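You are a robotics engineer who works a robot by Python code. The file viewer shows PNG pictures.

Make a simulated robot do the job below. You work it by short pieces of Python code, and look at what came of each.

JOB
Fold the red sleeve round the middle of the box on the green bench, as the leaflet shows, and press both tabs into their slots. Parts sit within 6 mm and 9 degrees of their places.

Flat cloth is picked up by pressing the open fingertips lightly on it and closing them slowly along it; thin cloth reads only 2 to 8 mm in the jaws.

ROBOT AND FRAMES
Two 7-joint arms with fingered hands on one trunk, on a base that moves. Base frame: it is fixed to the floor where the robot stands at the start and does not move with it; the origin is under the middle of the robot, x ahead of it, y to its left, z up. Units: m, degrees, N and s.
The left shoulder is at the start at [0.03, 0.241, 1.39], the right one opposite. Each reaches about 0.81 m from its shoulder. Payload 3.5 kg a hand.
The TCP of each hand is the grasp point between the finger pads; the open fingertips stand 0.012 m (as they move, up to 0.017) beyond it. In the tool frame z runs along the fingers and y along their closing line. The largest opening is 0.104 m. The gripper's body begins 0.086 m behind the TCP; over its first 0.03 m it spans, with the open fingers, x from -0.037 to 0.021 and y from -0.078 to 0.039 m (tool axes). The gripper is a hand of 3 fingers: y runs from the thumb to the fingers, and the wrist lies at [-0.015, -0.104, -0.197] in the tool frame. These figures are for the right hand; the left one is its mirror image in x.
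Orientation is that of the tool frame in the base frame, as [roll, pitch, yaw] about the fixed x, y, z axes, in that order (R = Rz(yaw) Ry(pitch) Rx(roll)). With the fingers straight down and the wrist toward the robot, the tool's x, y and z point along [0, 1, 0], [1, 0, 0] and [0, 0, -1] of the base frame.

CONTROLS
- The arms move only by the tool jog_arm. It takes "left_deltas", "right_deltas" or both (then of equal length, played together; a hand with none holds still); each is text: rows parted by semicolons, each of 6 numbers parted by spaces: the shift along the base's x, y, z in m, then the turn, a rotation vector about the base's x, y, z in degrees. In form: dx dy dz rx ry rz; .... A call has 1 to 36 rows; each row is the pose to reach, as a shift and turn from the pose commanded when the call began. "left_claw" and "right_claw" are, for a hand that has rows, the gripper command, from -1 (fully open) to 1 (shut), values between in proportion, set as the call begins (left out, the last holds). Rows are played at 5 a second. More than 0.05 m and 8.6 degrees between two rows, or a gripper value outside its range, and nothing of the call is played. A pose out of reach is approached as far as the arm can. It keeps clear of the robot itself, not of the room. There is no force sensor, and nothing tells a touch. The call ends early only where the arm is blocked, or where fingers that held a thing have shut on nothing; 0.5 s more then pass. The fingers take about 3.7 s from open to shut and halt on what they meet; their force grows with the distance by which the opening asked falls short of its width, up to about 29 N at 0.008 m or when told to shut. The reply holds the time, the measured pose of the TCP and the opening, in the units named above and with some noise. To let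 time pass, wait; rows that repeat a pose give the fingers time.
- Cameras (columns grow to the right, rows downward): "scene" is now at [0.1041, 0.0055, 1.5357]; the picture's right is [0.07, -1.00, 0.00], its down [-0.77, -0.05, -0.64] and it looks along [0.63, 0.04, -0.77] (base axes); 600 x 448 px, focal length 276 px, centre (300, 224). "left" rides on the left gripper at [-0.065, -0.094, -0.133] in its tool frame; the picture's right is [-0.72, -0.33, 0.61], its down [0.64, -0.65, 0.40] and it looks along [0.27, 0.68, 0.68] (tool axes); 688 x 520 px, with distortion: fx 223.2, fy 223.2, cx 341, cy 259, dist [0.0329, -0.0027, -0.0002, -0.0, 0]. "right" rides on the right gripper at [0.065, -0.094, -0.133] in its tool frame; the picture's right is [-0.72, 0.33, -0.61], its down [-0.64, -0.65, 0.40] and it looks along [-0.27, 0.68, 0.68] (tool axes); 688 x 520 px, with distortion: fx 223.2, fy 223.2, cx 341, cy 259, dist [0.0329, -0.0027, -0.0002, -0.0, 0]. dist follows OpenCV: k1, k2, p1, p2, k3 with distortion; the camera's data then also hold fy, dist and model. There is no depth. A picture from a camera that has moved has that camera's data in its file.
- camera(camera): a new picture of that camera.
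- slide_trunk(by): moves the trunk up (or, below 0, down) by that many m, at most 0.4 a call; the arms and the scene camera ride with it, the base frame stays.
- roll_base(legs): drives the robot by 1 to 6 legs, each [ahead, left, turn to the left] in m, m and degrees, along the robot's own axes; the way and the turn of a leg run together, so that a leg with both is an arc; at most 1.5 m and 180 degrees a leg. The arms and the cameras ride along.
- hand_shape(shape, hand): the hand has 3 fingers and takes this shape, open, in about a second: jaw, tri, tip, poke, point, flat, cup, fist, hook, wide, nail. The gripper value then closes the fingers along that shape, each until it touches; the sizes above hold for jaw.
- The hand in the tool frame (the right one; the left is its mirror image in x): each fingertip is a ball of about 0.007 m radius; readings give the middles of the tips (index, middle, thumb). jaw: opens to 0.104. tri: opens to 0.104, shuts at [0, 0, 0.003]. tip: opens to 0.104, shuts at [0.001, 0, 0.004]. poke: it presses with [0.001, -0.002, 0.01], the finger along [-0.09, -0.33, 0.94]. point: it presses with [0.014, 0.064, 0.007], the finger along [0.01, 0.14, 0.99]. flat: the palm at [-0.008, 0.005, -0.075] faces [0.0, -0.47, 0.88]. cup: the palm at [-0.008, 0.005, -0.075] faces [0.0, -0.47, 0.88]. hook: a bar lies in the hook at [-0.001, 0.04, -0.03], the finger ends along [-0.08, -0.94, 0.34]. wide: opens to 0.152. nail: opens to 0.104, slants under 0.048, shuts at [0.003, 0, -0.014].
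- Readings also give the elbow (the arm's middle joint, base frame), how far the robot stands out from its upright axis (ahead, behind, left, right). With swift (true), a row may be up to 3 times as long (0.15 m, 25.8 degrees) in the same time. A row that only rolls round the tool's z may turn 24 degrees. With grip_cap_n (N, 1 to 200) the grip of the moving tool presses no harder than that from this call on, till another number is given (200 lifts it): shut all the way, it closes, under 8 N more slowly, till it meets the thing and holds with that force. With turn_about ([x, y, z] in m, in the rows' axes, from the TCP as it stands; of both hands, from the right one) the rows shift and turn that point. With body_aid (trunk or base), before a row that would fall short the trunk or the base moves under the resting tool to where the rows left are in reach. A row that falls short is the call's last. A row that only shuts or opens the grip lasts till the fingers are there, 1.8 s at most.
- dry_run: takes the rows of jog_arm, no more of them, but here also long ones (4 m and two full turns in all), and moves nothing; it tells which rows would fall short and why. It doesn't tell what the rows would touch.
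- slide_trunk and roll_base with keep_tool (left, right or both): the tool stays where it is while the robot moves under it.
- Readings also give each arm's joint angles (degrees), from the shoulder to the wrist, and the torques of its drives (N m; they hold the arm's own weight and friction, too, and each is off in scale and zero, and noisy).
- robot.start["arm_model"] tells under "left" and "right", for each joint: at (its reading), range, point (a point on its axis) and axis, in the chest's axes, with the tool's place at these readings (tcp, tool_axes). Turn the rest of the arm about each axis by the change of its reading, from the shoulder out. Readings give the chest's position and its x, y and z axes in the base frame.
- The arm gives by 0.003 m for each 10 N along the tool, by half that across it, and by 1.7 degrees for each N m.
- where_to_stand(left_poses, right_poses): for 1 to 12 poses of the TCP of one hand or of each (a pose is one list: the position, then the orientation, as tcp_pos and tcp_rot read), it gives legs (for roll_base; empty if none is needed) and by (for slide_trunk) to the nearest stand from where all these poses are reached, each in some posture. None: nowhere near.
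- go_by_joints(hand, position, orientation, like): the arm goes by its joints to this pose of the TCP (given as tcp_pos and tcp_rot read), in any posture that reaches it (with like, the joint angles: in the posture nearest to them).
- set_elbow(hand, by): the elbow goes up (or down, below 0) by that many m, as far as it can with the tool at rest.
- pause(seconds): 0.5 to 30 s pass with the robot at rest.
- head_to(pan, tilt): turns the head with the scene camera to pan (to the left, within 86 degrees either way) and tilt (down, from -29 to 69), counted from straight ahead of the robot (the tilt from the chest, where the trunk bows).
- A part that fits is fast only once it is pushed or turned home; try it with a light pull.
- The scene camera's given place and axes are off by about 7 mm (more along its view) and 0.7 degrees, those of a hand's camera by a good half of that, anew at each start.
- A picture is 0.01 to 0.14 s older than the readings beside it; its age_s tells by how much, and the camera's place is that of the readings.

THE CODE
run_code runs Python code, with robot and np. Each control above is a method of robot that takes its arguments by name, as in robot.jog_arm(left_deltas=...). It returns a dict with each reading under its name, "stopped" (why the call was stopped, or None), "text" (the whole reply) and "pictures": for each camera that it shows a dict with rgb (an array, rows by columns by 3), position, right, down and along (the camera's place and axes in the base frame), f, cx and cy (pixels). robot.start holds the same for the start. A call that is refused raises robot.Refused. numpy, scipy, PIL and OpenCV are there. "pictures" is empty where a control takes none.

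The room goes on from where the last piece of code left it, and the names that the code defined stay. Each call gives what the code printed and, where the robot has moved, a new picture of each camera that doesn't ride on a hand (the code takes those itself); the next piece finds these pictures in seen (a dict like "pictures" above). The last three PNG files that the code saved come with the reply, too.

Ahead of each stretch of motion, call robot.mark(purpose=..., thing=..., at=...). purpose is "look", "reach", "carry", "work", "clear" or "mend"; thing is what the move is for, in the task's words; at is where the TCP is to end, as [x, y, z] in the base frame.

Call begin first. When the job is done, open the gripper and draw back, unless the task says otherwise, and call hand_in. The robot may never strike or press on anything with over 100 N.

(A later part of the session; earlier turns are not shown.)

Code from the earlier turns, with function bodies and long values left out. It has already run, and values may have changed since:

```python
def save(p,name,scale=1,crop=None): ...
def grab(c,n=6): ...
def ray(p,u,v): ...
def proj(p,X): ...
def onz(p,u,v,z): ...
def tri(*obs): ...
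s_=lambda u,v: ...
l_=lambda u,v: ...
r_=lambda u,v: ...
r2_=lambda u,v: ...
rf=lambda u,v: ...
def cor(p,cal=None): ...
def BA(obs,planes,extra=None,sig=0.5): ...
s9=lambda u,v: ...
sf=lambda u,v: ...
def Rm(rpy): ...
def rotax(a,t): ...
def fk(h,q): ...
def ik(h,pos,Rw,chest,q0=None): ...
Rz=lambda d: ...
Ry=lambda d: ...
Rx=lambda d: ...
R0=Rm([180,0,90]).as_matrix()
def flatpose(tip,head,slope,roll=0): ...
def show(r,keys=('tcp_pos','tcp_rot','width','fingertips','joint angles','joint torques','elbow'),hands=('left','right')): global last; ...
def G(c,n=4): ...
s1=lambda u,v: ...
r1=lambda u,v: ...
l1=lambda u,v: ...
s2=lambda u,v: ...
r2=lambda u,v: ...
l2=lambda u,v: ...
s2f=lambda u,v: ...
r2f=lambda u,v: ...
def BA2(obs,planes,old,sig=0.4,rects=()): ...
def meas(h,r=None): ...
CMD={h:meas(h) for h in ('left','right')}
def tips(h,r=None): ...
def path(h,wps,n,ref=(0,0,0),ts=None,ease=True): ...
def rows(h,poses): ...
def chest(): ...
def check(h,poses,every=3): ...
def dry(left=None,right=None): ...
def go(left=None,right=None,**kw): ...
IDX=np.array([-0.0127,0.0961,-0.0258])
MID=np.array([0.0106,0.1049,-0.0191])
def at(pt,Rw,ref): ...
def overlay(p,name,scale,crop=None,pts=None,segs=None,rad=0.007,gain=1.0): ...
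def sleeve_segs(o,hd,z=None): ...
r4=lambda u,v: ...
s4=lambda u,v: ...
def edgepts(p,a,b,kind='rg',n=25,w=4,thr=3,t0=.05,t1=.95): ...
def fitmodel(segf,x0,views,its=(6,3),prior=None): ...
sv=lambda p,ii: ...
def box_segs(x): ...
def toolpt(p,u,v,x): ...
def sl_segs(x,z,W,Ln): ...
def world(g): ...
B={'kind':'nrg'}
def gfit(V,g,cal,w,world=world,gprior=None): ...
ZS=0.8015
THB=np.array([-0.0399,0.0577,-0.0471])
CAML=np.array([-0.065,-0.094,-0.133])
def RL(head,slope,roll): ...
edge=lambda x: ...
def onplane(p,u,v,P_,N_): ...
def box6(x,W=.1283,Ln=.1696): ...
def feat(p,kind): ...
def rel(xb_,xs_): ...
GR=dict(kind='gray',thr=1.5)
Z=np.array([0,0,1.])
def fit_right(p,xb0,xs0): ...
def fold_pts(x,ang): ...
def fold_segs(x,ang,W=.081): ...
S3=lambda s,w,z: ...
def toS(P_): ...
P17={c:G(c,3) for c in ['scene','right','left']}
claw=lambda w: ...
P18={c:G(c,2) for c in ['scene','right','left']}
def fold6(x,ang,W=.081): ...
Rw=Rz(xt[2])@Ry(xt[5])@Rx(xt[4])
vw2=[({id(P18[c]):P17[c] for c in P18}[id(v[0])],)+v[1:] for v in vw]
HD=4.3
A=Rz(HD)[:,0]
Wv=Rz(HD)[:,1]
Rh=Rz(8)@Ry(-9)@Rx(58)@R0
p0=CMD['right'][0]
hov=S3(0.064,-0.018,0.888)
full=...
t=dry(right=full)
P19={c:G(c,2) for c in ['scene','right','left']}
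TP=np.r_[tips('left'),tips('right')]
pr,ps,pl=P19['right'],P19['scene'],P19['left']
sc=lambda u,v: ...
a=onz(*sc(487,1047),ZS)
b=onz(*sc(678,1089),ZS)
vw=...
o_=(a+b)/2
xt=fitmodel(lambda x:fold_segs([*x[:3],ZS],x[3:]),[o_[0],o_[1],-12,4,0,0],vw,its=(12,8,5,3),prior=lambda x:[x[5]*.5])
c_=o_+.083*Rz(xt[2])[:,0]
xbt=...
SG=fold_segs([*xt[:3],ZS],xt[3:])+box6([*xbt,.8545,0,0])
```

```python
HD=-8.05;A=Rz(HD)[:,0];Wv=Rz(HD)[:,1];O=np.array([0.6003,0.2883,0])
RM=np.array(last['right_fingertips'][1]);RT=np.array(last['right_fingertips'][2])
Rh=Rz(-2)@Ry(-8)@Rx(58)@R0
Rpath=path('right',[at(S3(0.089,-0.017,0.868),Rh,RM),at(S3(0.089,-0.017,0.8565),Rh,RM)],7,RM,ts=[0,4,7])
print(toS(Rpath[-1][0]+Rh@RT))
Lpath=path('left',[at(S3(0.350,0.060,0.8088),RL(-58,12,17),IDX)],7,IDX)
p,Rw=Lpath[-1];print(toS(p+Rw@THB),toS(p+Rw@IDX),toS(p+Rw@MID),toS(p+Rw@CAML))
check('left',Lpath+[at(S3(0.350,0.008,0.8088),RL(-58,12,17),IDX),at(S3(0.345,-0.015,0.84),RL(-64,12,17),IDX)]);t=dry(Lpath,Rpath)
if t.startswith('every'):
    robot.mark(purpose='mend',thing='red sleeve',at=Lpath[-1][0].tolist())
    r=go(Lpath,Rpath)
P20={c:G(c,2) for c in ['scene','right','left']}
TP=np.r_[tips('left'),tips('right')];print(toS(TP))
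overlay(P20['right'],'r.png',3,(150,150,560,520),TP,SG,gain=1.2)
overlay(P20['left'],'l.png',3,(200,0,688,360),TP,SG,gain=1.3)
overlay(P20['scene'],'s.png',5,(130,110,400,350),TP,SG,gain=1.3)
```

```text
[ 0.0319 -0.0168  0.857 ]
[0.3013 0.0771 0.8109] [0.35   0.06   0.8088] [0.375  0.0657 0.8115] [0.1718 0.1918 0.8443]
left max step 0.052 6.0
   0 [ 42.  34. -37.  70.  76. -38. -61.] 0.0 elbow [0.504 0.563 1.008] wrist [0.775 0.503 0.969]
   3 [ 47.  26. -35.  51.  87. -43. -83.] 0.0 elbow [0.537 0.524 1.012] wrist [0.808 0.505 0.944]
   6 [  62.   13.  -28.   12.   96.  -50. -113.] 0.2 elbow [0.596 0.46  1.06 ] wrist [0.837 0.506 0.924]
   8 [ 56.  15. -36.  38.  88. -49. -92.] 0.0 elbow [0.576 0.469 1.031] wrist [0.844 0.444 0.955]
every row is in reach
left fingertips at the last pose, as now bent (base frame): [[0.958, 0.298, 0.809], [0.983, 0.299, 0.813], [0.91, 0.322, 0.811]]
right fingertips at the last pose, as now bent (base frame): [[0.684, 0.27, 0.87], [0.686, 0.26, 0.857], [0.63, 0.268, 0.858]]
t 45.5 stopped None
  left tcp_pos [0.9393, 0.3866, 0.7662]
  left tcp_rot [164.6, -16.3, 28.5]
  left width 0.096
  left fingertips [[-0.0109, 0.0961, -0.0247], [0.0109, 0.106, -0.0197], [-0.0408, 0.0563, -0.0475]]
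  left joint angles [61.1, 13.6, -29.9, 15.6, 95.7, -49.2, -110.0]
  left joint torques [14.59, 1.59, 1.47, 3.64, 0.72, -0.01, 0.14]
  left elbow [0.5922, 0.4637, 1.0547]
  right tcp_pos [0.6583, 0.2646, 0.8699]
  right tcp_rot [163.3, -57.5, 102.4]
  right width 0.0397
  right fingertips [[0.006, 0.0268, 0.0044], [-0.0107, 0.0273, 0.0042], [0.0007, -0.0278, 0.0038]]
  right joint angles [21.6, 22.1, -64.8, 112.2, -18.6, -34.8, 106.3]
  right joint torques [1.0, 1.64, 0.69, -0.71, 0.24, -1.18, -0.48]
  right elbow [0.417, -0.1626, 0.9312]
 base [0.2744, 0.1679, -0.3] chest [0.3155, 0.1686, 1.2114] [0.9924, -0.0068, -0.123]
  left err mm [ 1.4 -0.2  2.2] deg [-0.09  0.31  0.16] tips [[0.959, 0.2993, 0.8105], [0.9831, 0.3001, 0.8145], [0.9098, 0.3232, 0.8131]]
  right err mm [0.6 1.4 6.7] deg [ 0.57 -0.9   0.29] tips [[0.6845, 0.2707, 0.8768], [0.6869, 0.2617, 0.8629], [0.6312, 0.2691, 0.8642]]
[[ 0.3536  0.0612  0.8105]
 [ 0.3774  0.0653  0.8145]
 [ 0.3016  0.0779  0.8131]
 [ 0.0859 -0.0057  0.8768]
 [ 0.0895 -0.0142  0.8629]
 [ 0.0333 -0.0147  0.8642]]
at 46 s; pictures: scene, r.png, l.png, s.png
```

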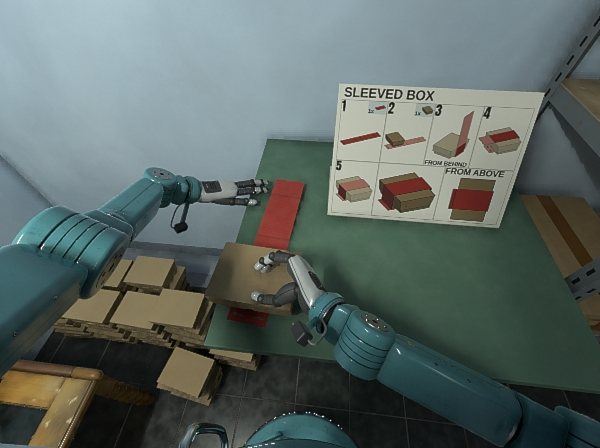

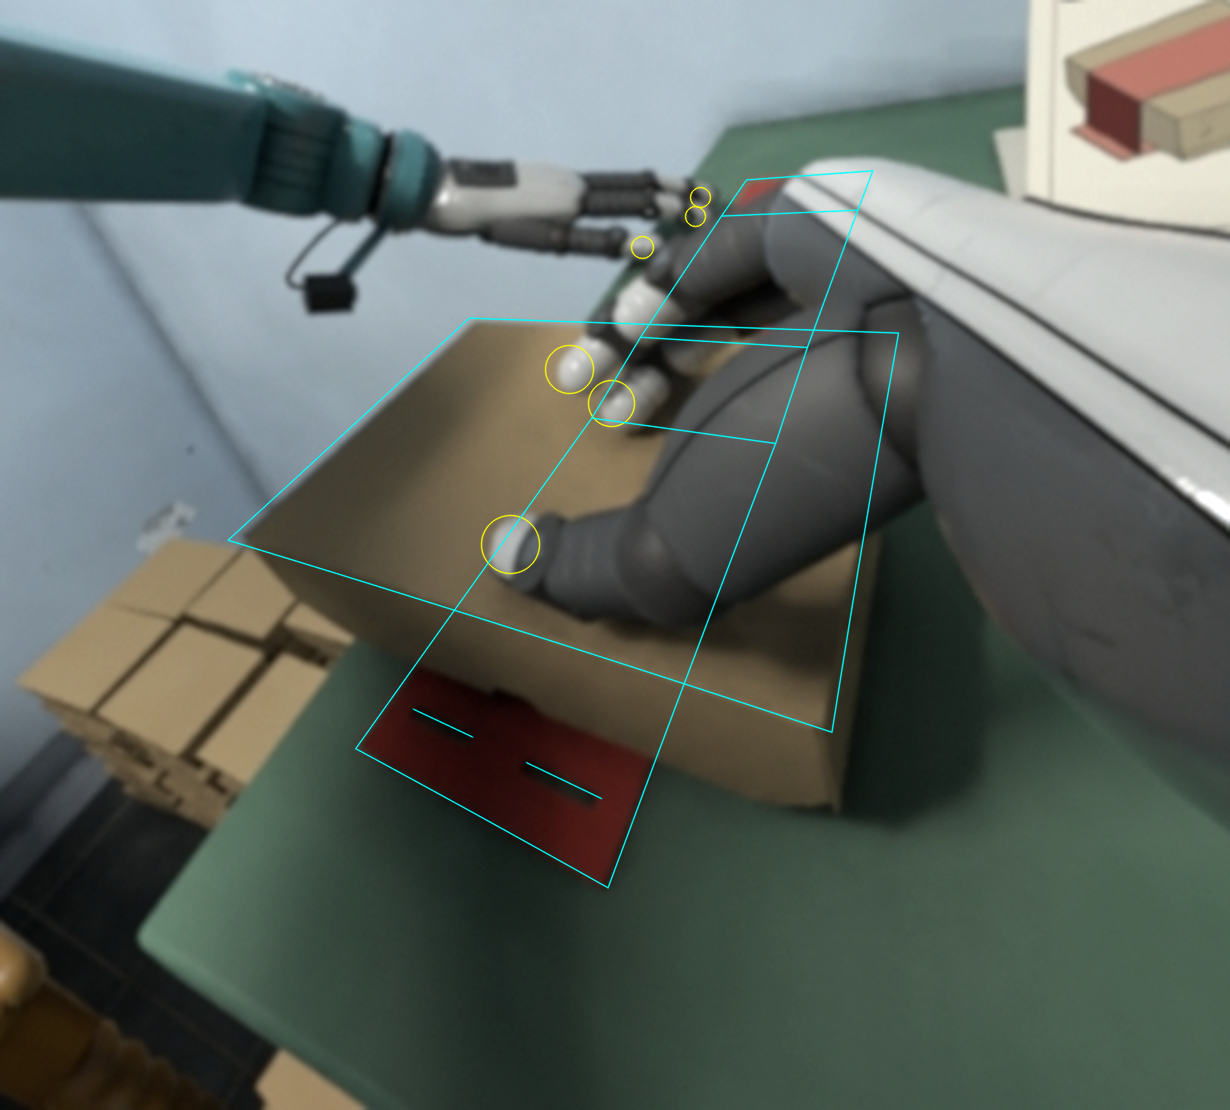

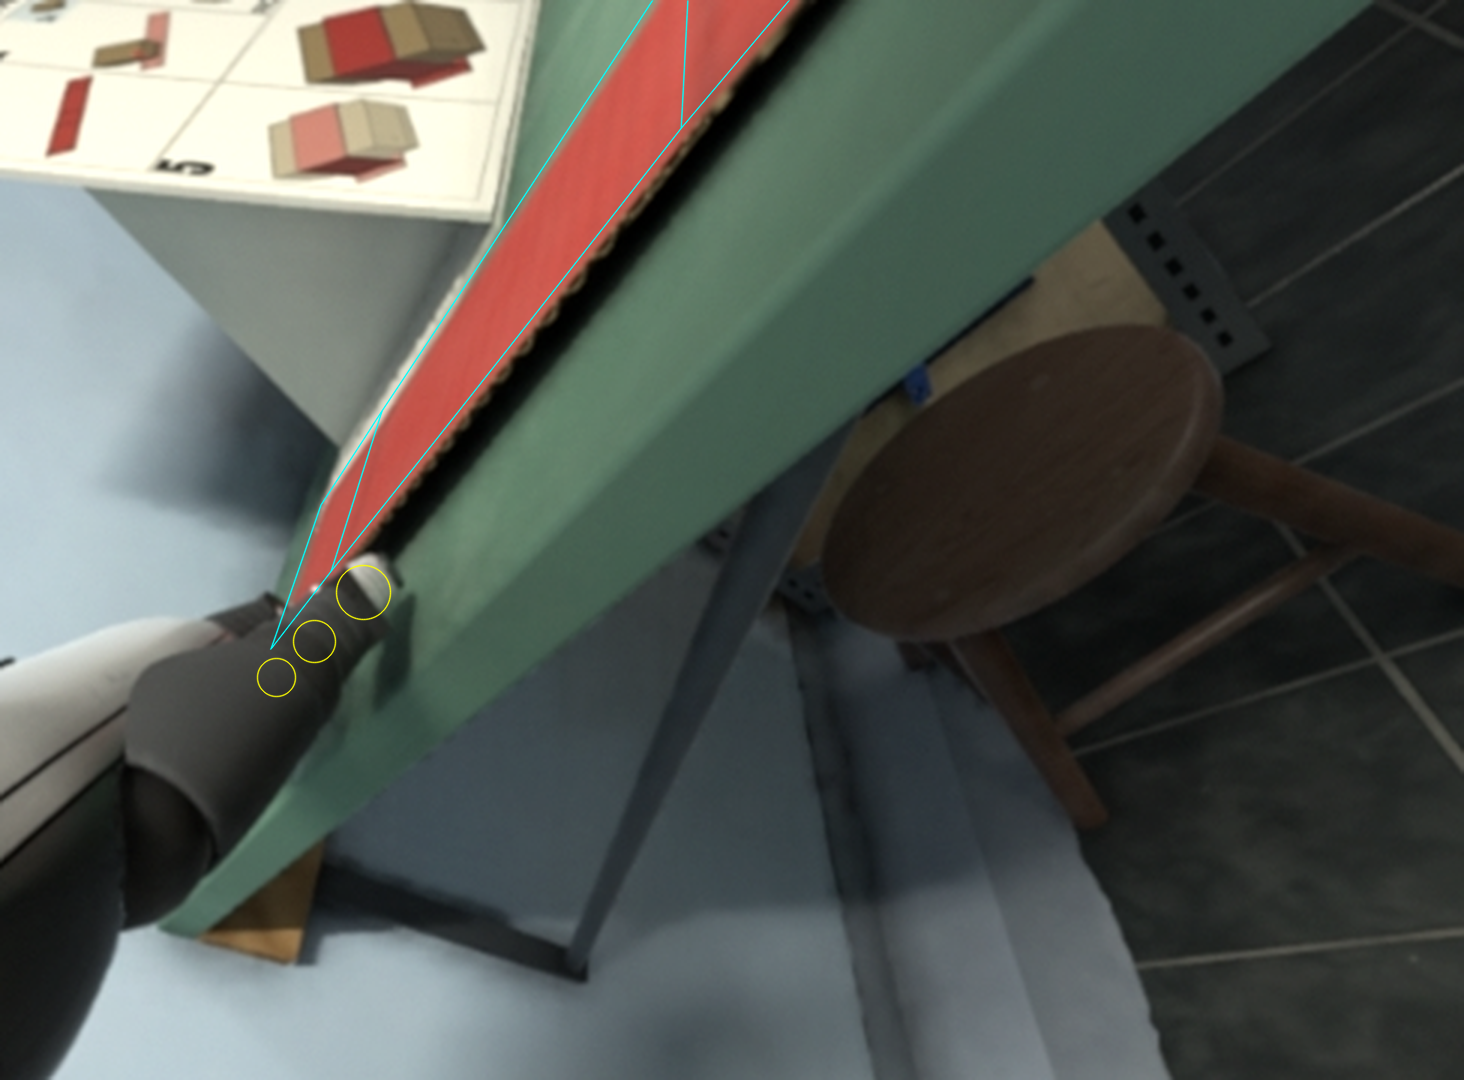

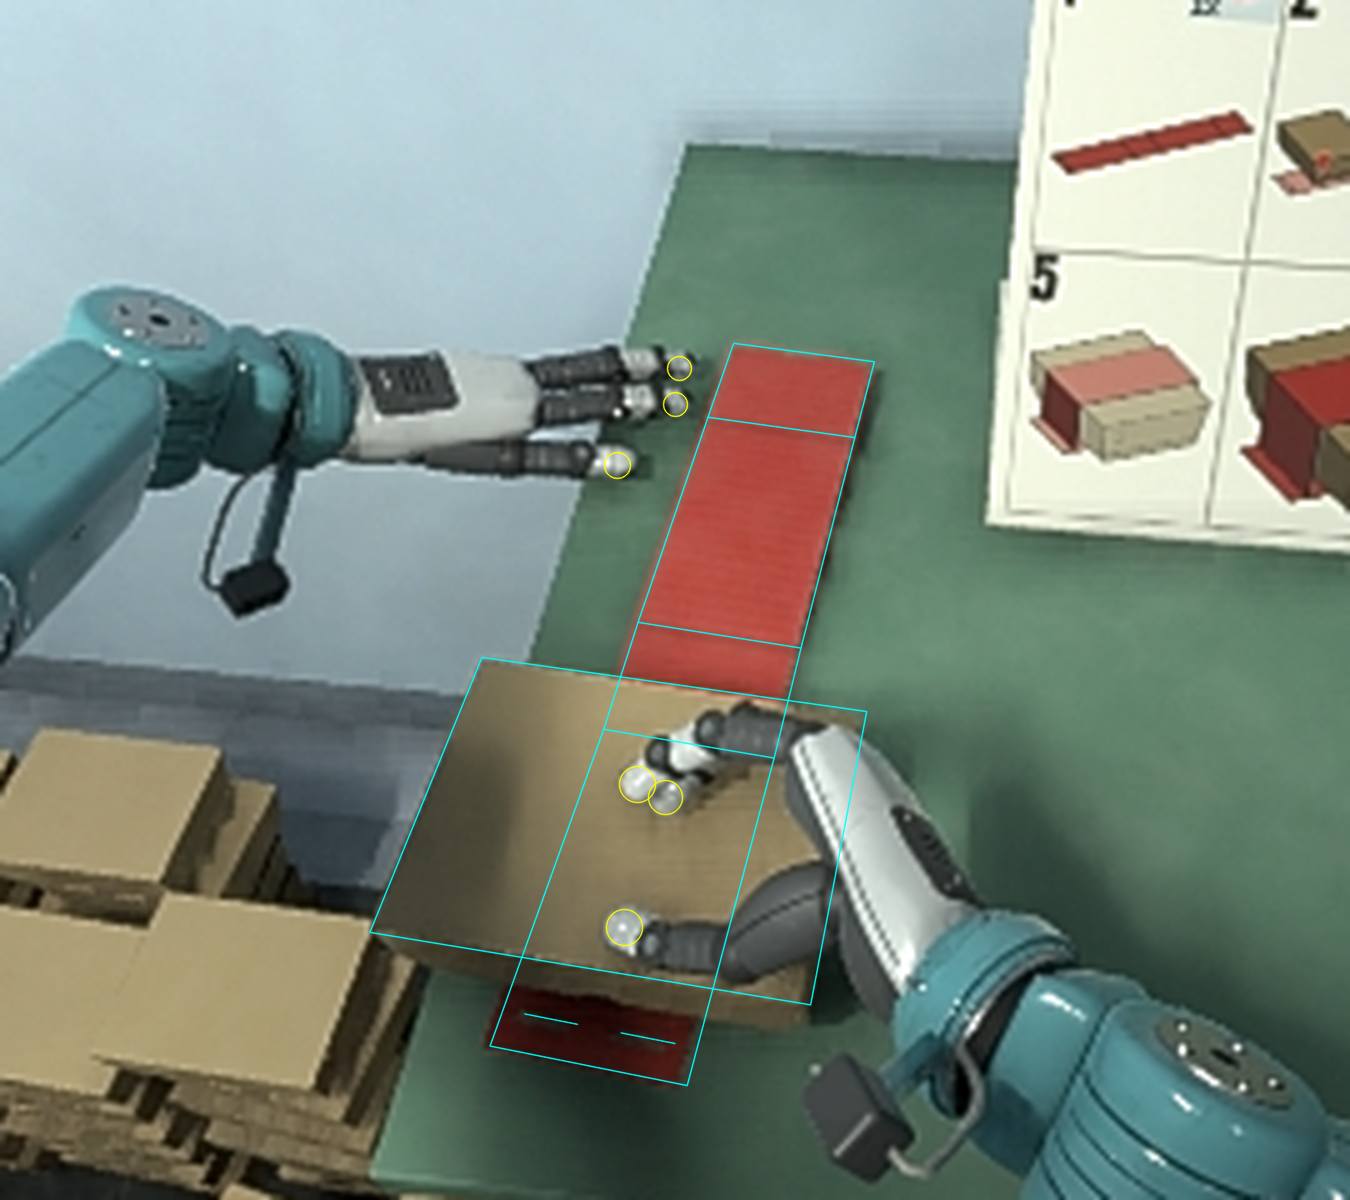

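```python
Lpath=path('left',[at(S3(0.349,0.054,0.8052),RL(-58,12,17),IDX),at(S3(0.349,0.014,0.8056),RL(-59,12,17),IDX),at(S3(0.347,-0.014,0.826),RL(-64,11,17),IDX)],11,IDX,ts=[0,2,7,11],ease=False)
for p,Rw in Lpath:print(toS(p+Rw@THB),toS(p+Rw@IDX),toS(p+Rw@MID),toS(p+Rw@CAML))
Rpath=[(CMD['right'][0]+0.002*min(1,(i+1)/3)*Z,CMD['right'][1]) for i in range(11)]
t=dry(Lpath,Rpath)
if t.startswith('every'):
    robot.mark(purpose='mend',thing='red sleeve',at=Lpath[-1][0].tolist())
    r=go(Lpath,Rpath)
P21={c:G(c,2) for c in ['scene','right','left']}
TP=np.r_[tips('left'),tips('right')];print(toS(TP))
overlay(P21['right'],'r.png',3,(150,150,560,520),TP,SG,gain=1.2)
overlay(P21['left'],'l.png',3,(100,0,588,360),TP,None,gain=1.3)
overlay(P21['scene'],'s.png',5,(130,110,400,350),TP,SG,gain=1.3)
```

```text
[0.3008 0.0748 0.8085] [0.3494 0.0576 0.8064] [0.3745 0.0633 0.8091] [0.1713 0.1894 0.8419]
[0.3003 0.0711 0.8073] [0.349  0.054  0.8052] [0.374  0.0597 0.8079] [0.1708 0.1858 0.8407]
[0.3001 0.0656 0.8073] [0.3488 0.0484 0.8052] [0.3738 0.0541 0.8079] [0.1707 0.1803 0.8407]
[0.3002 0.0578 0.8073] [0.3488 0.0406 0.8053] [0.3738 0.0462 0.808 ] [0.1711 0.1729 0.8407]
[0.3004 0.0489 0.8074] [0.349  0.0315 0.8053] [0.374  0.037  0.8081] [0.1717 0.1645 0.8408]
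[0.3006 0.04   0.8075] [0.3491 0.0223 0.8055] [0.3742 0.0277 0.8082] [0.1725 0.1561 0.8409]
[0.3006 0.032  0.8077] [0.349  0.014  0.8056] [0.3741 0.0193 0.8083] [0.1732 0.1489 0.8411]
[0.3005 0.0252 0.8095] [0.3487 0.0067 0.8075] [0.3738 0.0116 0.8102] [0.1744 0.1436 0.8426]
[0.3005 0.0191 0.8141] [ 0.3482 -0.0004  0.8122] [0.3735 0.004  0.815 ] [0.1767 0.1401 0.8465]
[0.3004 0.0134 0.8203] [ 0.3477 -0.0073  0.8187] [ 0.373  -0.0035  0.8216] [0.1797 0.1378 0.8518]
[0.3004 0.0082 0.8273] [ 0.347 -0.014  0.826] [ 0.3724 -0.0109  0.8289] [0.1833 0.1362 0.8577]
every row is in reach
left fingertips at the last pose, as now bent (base frame): [[0.945, 0.225, 0.826], [0.969, 0.223, 0.83], [0.9, 0.254, 0.827]]
right fingertips at the last pose, as now bent (base frame): [[0.685, 0.27, 0.872], [0.686, 0.261, 0.858], [0.631, 0.268, 0.861]]
t 48.2 stopped None
  left tcp_pos [0.9367, 0.3144, 0.7816]
  left tcp_rot [163.4, -16.7, 22.6]
  left width 0.096
  left fingertips [[-0.0121, 0.0966, -0.0253], [0.0109, 0.106, -0.0197], [-0.0408, 0.0563, -0.0475]]
  left joint angles [58.1, 11.5, -34.0, 27.3, 92.2, -48.6, -101.9]
  left joint torques [14.99, -0.15, 2.11, 3.51, 0.77, 0.08, 0.08]
  left elbow [0.5873, 0.4513, 1.0396]
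  right tcp_pos [0.6584, 0.2653, 0.8694]
  right tcp_rot [163.7, -57.4, 102.1]
  right width 0.0392
  right fingertips [[0.006, 0.0268, 0.0044], [-0.0107, 0.0273, 0.0042], [0.0005, -0.0263, 0.0031]]
  right joint angles [21.9, 22.3, -65.0, 112.4, -17.8, -35.1, 106.2]
  right joint torques [2.5, 0.9, 0.92, 0.78, 0.09, -0.65, -0.5]
  right elbow [0.4194, -0.1607, 0.9328]
 base [0.2744, 0.1679, -0.3] chest [0.3158, 0.1686, 1.2116] [0.9924, -0.0068, -0.1231]
  left err mm [ 2.4 -0.1  1.8] deg [-0.07 -0.05 -0.09] tips [[0.945, 0.2254, 0.8278], [0.9702, 0.2244, 0.8318], [0.8998, 0.2553, 0.8289]]
  right err mm [0.7 2.1 4.2] deg [ 0.43 -0.71  0.33] tips [[0.6847, 0.2714, 0.8762], [0.687, 0.2624, 0.8623], [0.6327, 0.269, 0.8642]]
[[ 0.3502 -0.014   0.8278]
 [ 0.3752 -0.0115  0.8318]
 [ 0.3012  0.0093  0.8289]
 [ 0.0859 -0.0049  0.8762]
 [ 0.0895 -0.0135  0.8623]
 [ 0.0348 -0.0146  0.8642]]
at 48 s; pictures: scene, r.png, l.png, s.png
```

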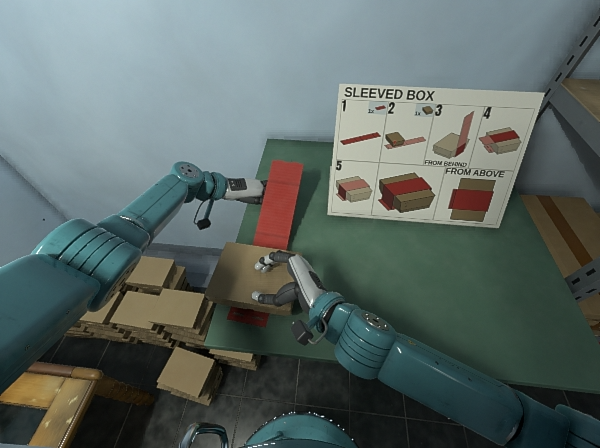

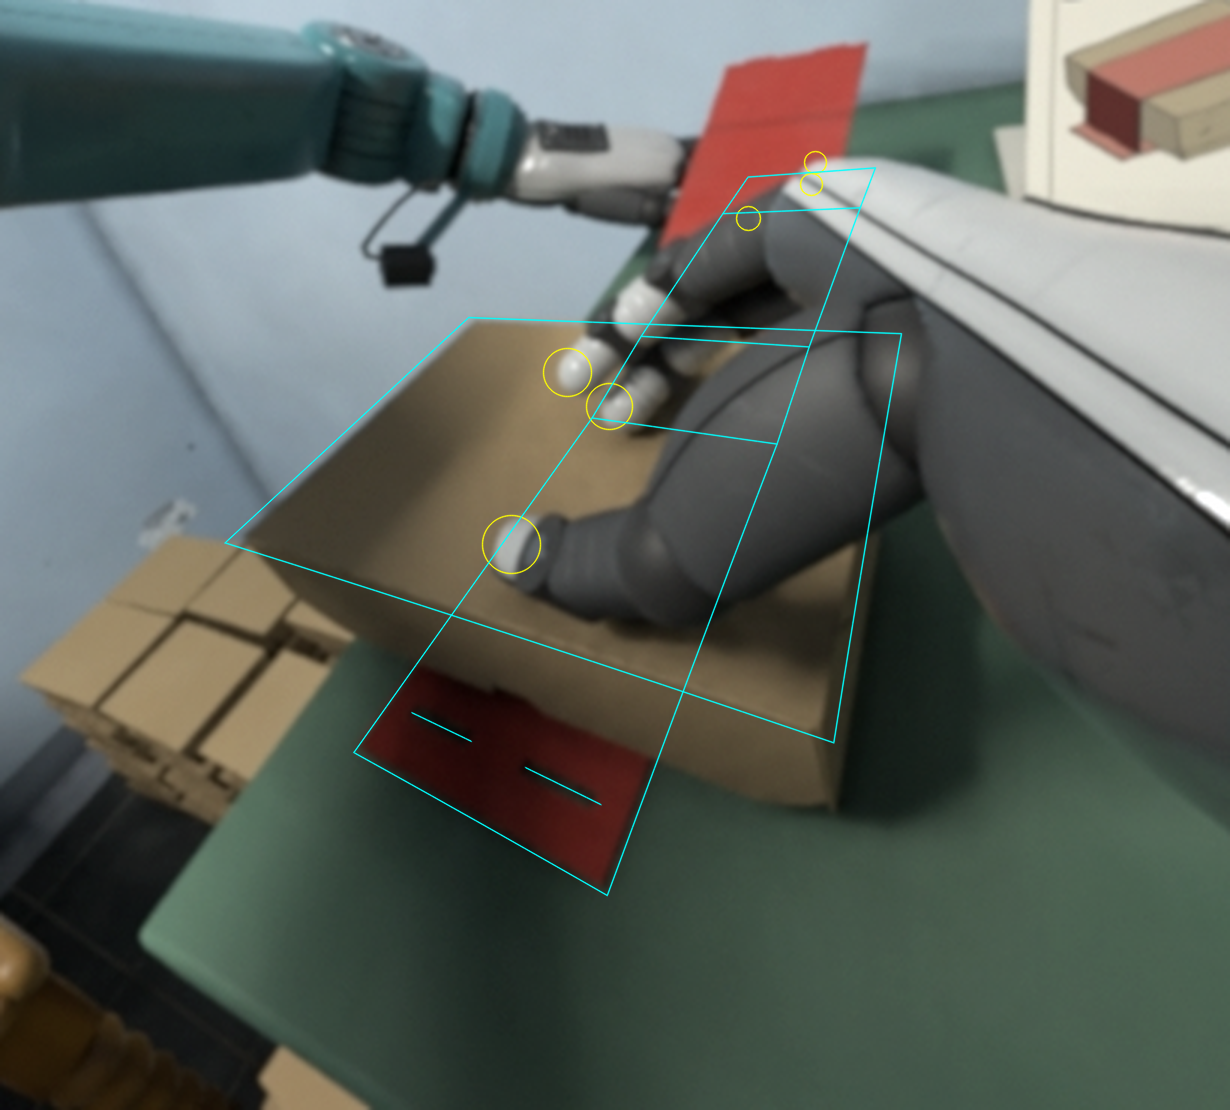

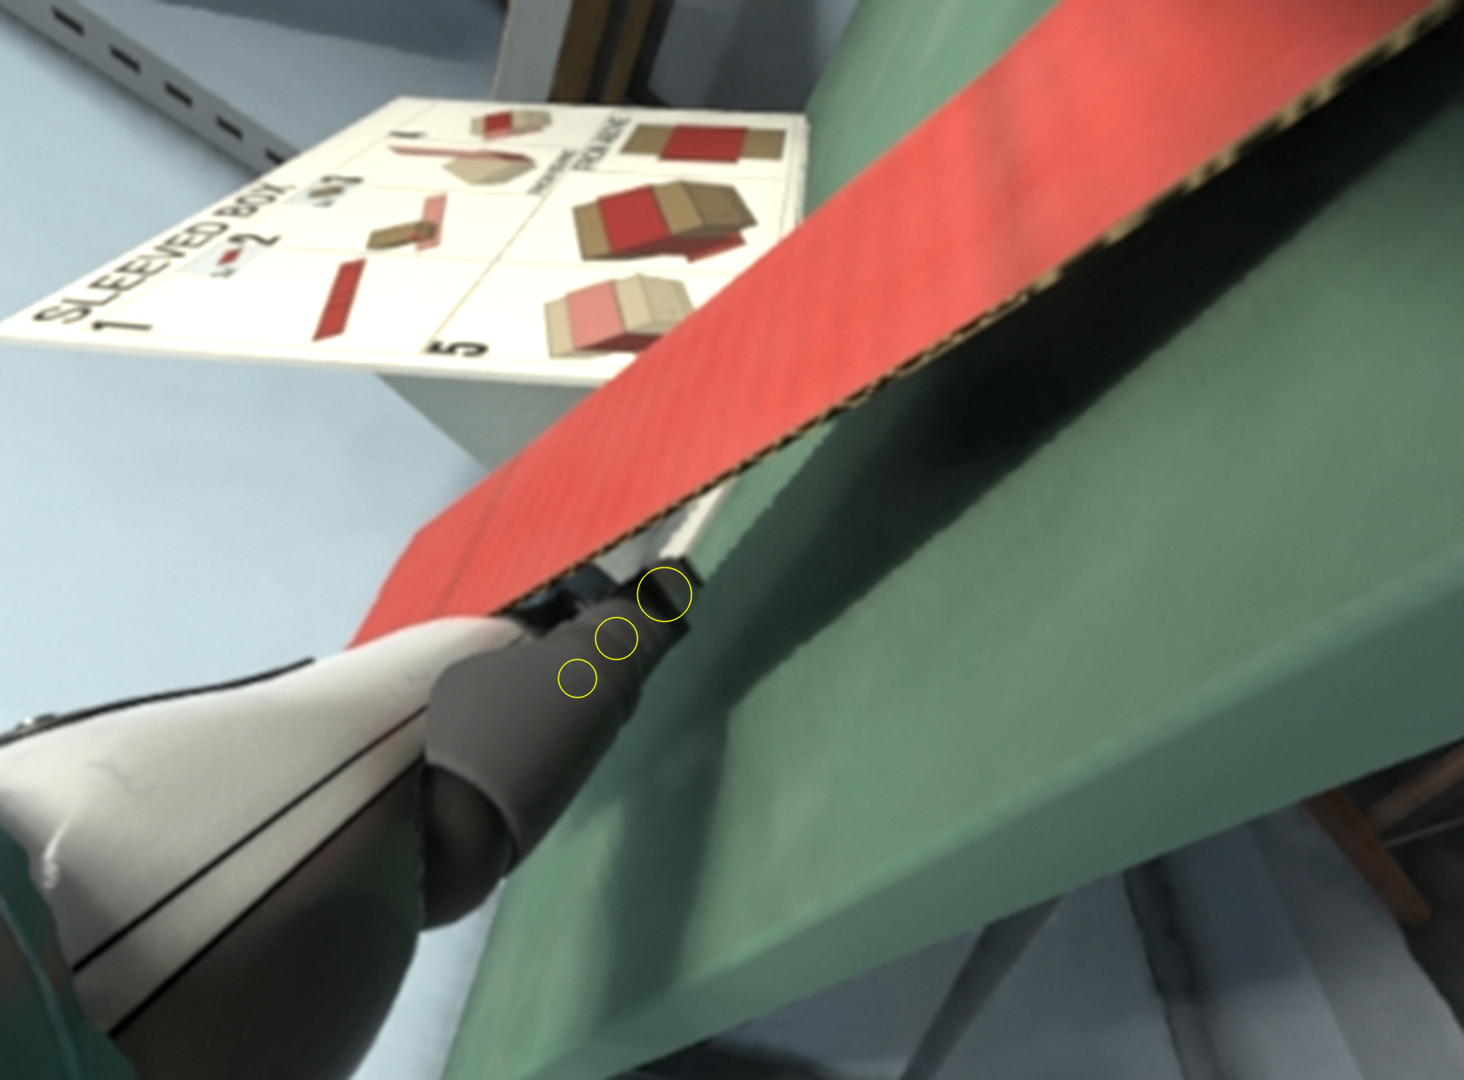

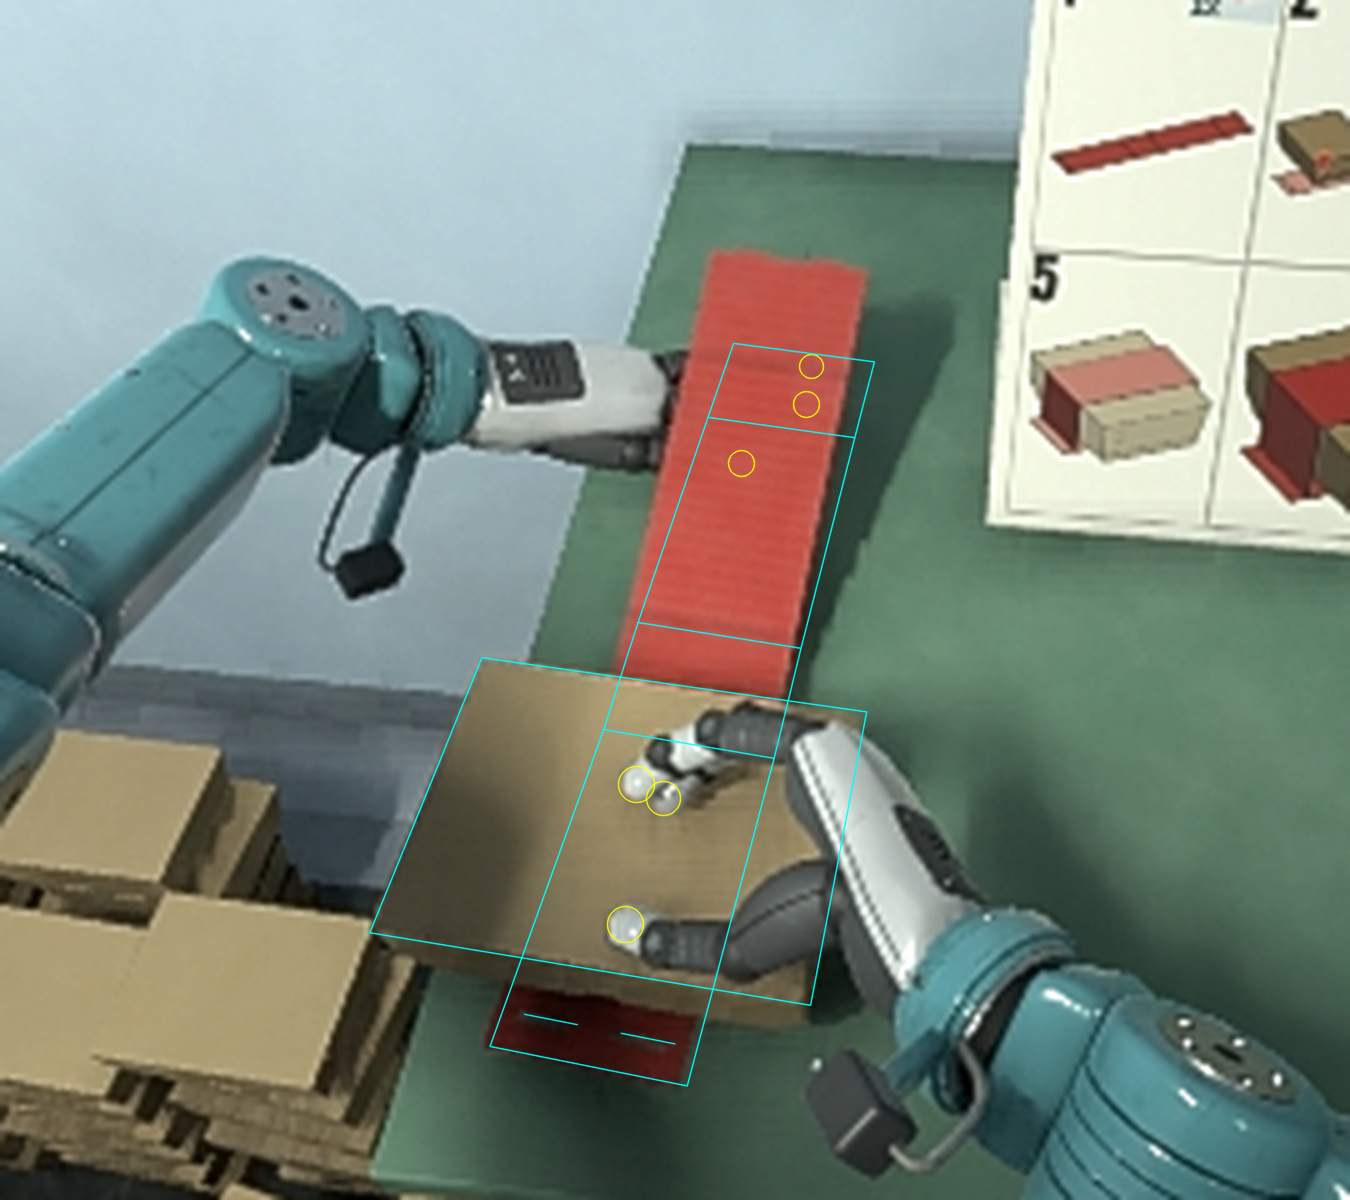

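```python
def thumb_pose(phi,w=0.007):
    """phi: total direction of the long panel (0 flat, 90 upright, 180 on the box)"""
    f=np.radians(phi);d=np.array([np.cos(f),np.sin(f)]);n=np.array([np.sin(f),-np.cos(f)])
    q=(np.array([.150,.801])+.155*d if phi<=90 else np.array([.150,.8595])+.0965*d)+.0105*n
    head=np.interp(phi,[14,50,90,130,180],[-64,-73,-82,-84,-84]);roll=np.interp(phi,[14,90,130,150,180],[17,10,-2,-4,10]);slope=np.interp(phi,[14,90,150],[11,9,12])
    return at(S3(q[0]-.0015,w,q[1]-.001),RL(head,slope,roll),THB)
n=17;u=np.arange(1,n+1)/n;u=.5*u+.5*(3*u*u-2*u**3)
Lpath=[thumb_pose(14+(112-14)*k) for k in u]
check('left',Lpath+[thumb_pose(k) for k in (125,140,155,170,180)],2);t=dry(Lpath+[thumb_pose(k) for k in (125,140,155,170,180)])
for p,Rw in Lpath[::2]:print(toS(p+Rw@THB),toS(p+Rw@IDX),toS(p+Rw@MID),toS(p+Rw@CAML))
```

```text
left max step 0.0284 7.0
   0 [  58.   12.  -35.   30.   92.  -50. -100.] 0.0 elbow [0.584 0.456 1.04 ] wrist [0.847 0.447 0.945]
   2 [ 57.  16. -36.  39.  90. -52. -93.] 0.0 elbow [0.578 0.474 1.037] wrist [0.848 0.451 0.968]
   4 [ 56.  20. -37.  49.  90. -56. -86.] 0.0 elbow [0.57  0.495 1.035] wrist [0.844 0.456 0.994]
   6 [ 54.  25. -37.  59.  90. -60. -80.] 0.0 elbow [0.559 0.518 1.033] wrist [0.833 0.462 1.02 ]
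   8 [ 51.  29. -37.  70.  92. -63. -75.] 0.0 elbow [0.544 0.541 1.031] wrist [0.814 0.468 1.04 ]
   10 [ 48.  34. -36.  79.  94. -65. -72.] 0.0 elbow [0.526 0.562 1.028] wrist [0.791 0.474 1.051]
   12 [ 45.  37. -36.  85.  95. -66. -70.] 0.0 elbow [0.51  0.577 1.026] wrist [0.771 0.479 1.053]
   14 [ 43.  39. -36.  89.  96. -67. -66.] 0.0 elbow [0.5   0.586 1.025] wrist [0.758 0.481 1.051]
   16 [ 41.  41. -36.  91.  97. -67. -64.] 0.0 elbow [0.493 0.592 1.024] wrist [0.749 0.483 1.048]
   18 [ 35.  44. -36.  96.  98. -66. -61.] 0.0 elbow [0.466 0.607 1.02 ] wrist [0.719 0.488 1.024]
   20 [ 27.  46. -36. 100.  94. -59. -70.] 0.0 elbow [0.436 0.615 1.01 ] wrist [0.685 0.488 0.99 ]
   21 [ 25.  46. -35. 100.  93. -56. -75.] 0.0 elbow [0.429 0.614 1.006] wrist [0.677 0.487 0.977]
every row is in reach
left fingertips at the last pose, as now bent (base frame): [[0.686, 0.246, 0.863], [0.71, 0.236, 0.865], [0.654, 0.287, 0.869]]
[0.2996 0.007  0.8363] [ 0.3459 -0.0158  0.8349] [ 0.3714 -0.0131  0.8377] [0.1843 0.1367 0.8665]
[0.2917 0.007  0.8602] [ 0.3371 -0.0176  0.8587] [ 0.3627 -0.0157  0.8612] [0.1818 0.1413 0.8901]
[0.2761 0.007  0.8886] [ 0.3203 -0.0198  0.8867] [ 0.346  -0.0192  0.8889] [0.1733 0.1469 0.918 ]
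[0.2517 0.007  0.9161] [ 0.2943 -0.0222  0.914 ] [ 0.32   -0.0229  0.9158] [0.1571 0.1527 0.9451]
[0.2197 0.007  0.9381] [ 0.2607 -0.0244  0.9356] [ 0.2863 -0.0265  0.9369] [0.1334 0.1579 0.9664]
[0.1839 0.007  0.9513] [ 0.2231 -0.0265  0.9485] [ 0.2487 -0.0299  0.9494] [0.1061 0.1625 0.9791]
[0.1529 0.007  0.9555] [ 0.1909 -0.0278  0.9519] [ 0.2163 -0.0321  0.952 ] [0.0813 0.1654 0.9839]
[0.1347 0.007  0.9546] [ 0.1724 -0.0279  0.9491] [ 0.1978 -0.0322  0.9478] [0.0649 0.1656 0.9861]
[0.1221 0.007  0.9519] [ 0.1596 -0.0279  0.945 ] [ 0.1849 -0.0322  0.9427] [0.0535 0.1657 0.9855]
at 48 s; pictures: scene
```

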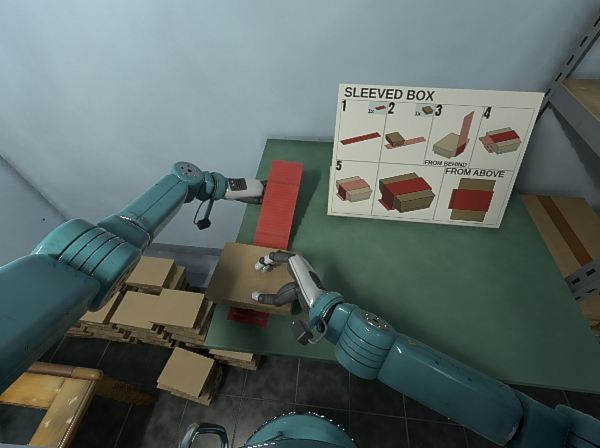

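```python
robot.mark(purpose='work',thing='red sleeve',at=Lpath[-1][0].tolist())
r=go(Lpath);print(r['right_joint torques'],r['right_tcp_pos'])
P22={c:G(c,2) for c in ['scene','right','left']}
TP=np.r_[tips('left'),tips('right')];print(toS(TP))
SG=fold_segs([O[0],O[1],HD,ZS],[88,24,0])+box6([*xbt,.8545,0,0])
overlay(P22['right'],'r.png',2,None,TP,SG,gain=1.3)
overlay(P22['left'],'l.png',2,None,TP,SG,gain=1.3)
overlay(P22['scene'],'s.png',5,(130,110,400,350),TP,SG,gain=1.3)
```

```text
t 52.1 stopped None
  left tcp_pos [0.7618, 0.3223, 0.8909]
  left tcp_rot [162.2, -3.1, 6.6]
  left width 0.096
  left fingertips [[-0.0121, 0.0966, -0.0253], [0.0109, 0.106, -0.0197], [-0.0408, 0.0563, -0.0475]]
  left joint angles [41.5, 40.7, -36.3, 90.9, 96.6, -66.4, -63.7]
  left joint torques [10.93, 3.46, 4.56, 2.86, 0.71, 0.27, 0.11]
  left elbow [0.4938, 0.5943, 1.0249]
 base [0.2744, 0.1679, -0.3] chest [0.3157, 0.1686, 1.2117] [0.9924, -0.0068, -0.123]
  left err mm [ 0.9 -0.8 -0.9] deg [0.05 0.25 0.3 ] tips [[0.7566, 0.2369, 0.9438], [0.7808, 0.229, 0.9426], [0.7225, 0.2784, 0.951]]
[1.97, 0.96, 1.61, 0.68, 0.06, -0.67, -0.45] [0.6585, 0.2653, 0.8694]
[[ 0.162  -0.029   0.9438]
 [ 0.187  -0.0335  0.9426]
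 [ 0.1223  0.0073  0.951 ]
 [ 0.086  -0.0049  0.8762]
 [ 0.0896 -0.0135  0.8623]
 [ 0.0335 -0.0158  0.8635]]
at 52 s; pictures: scene, r.png, l.png, s.png
```

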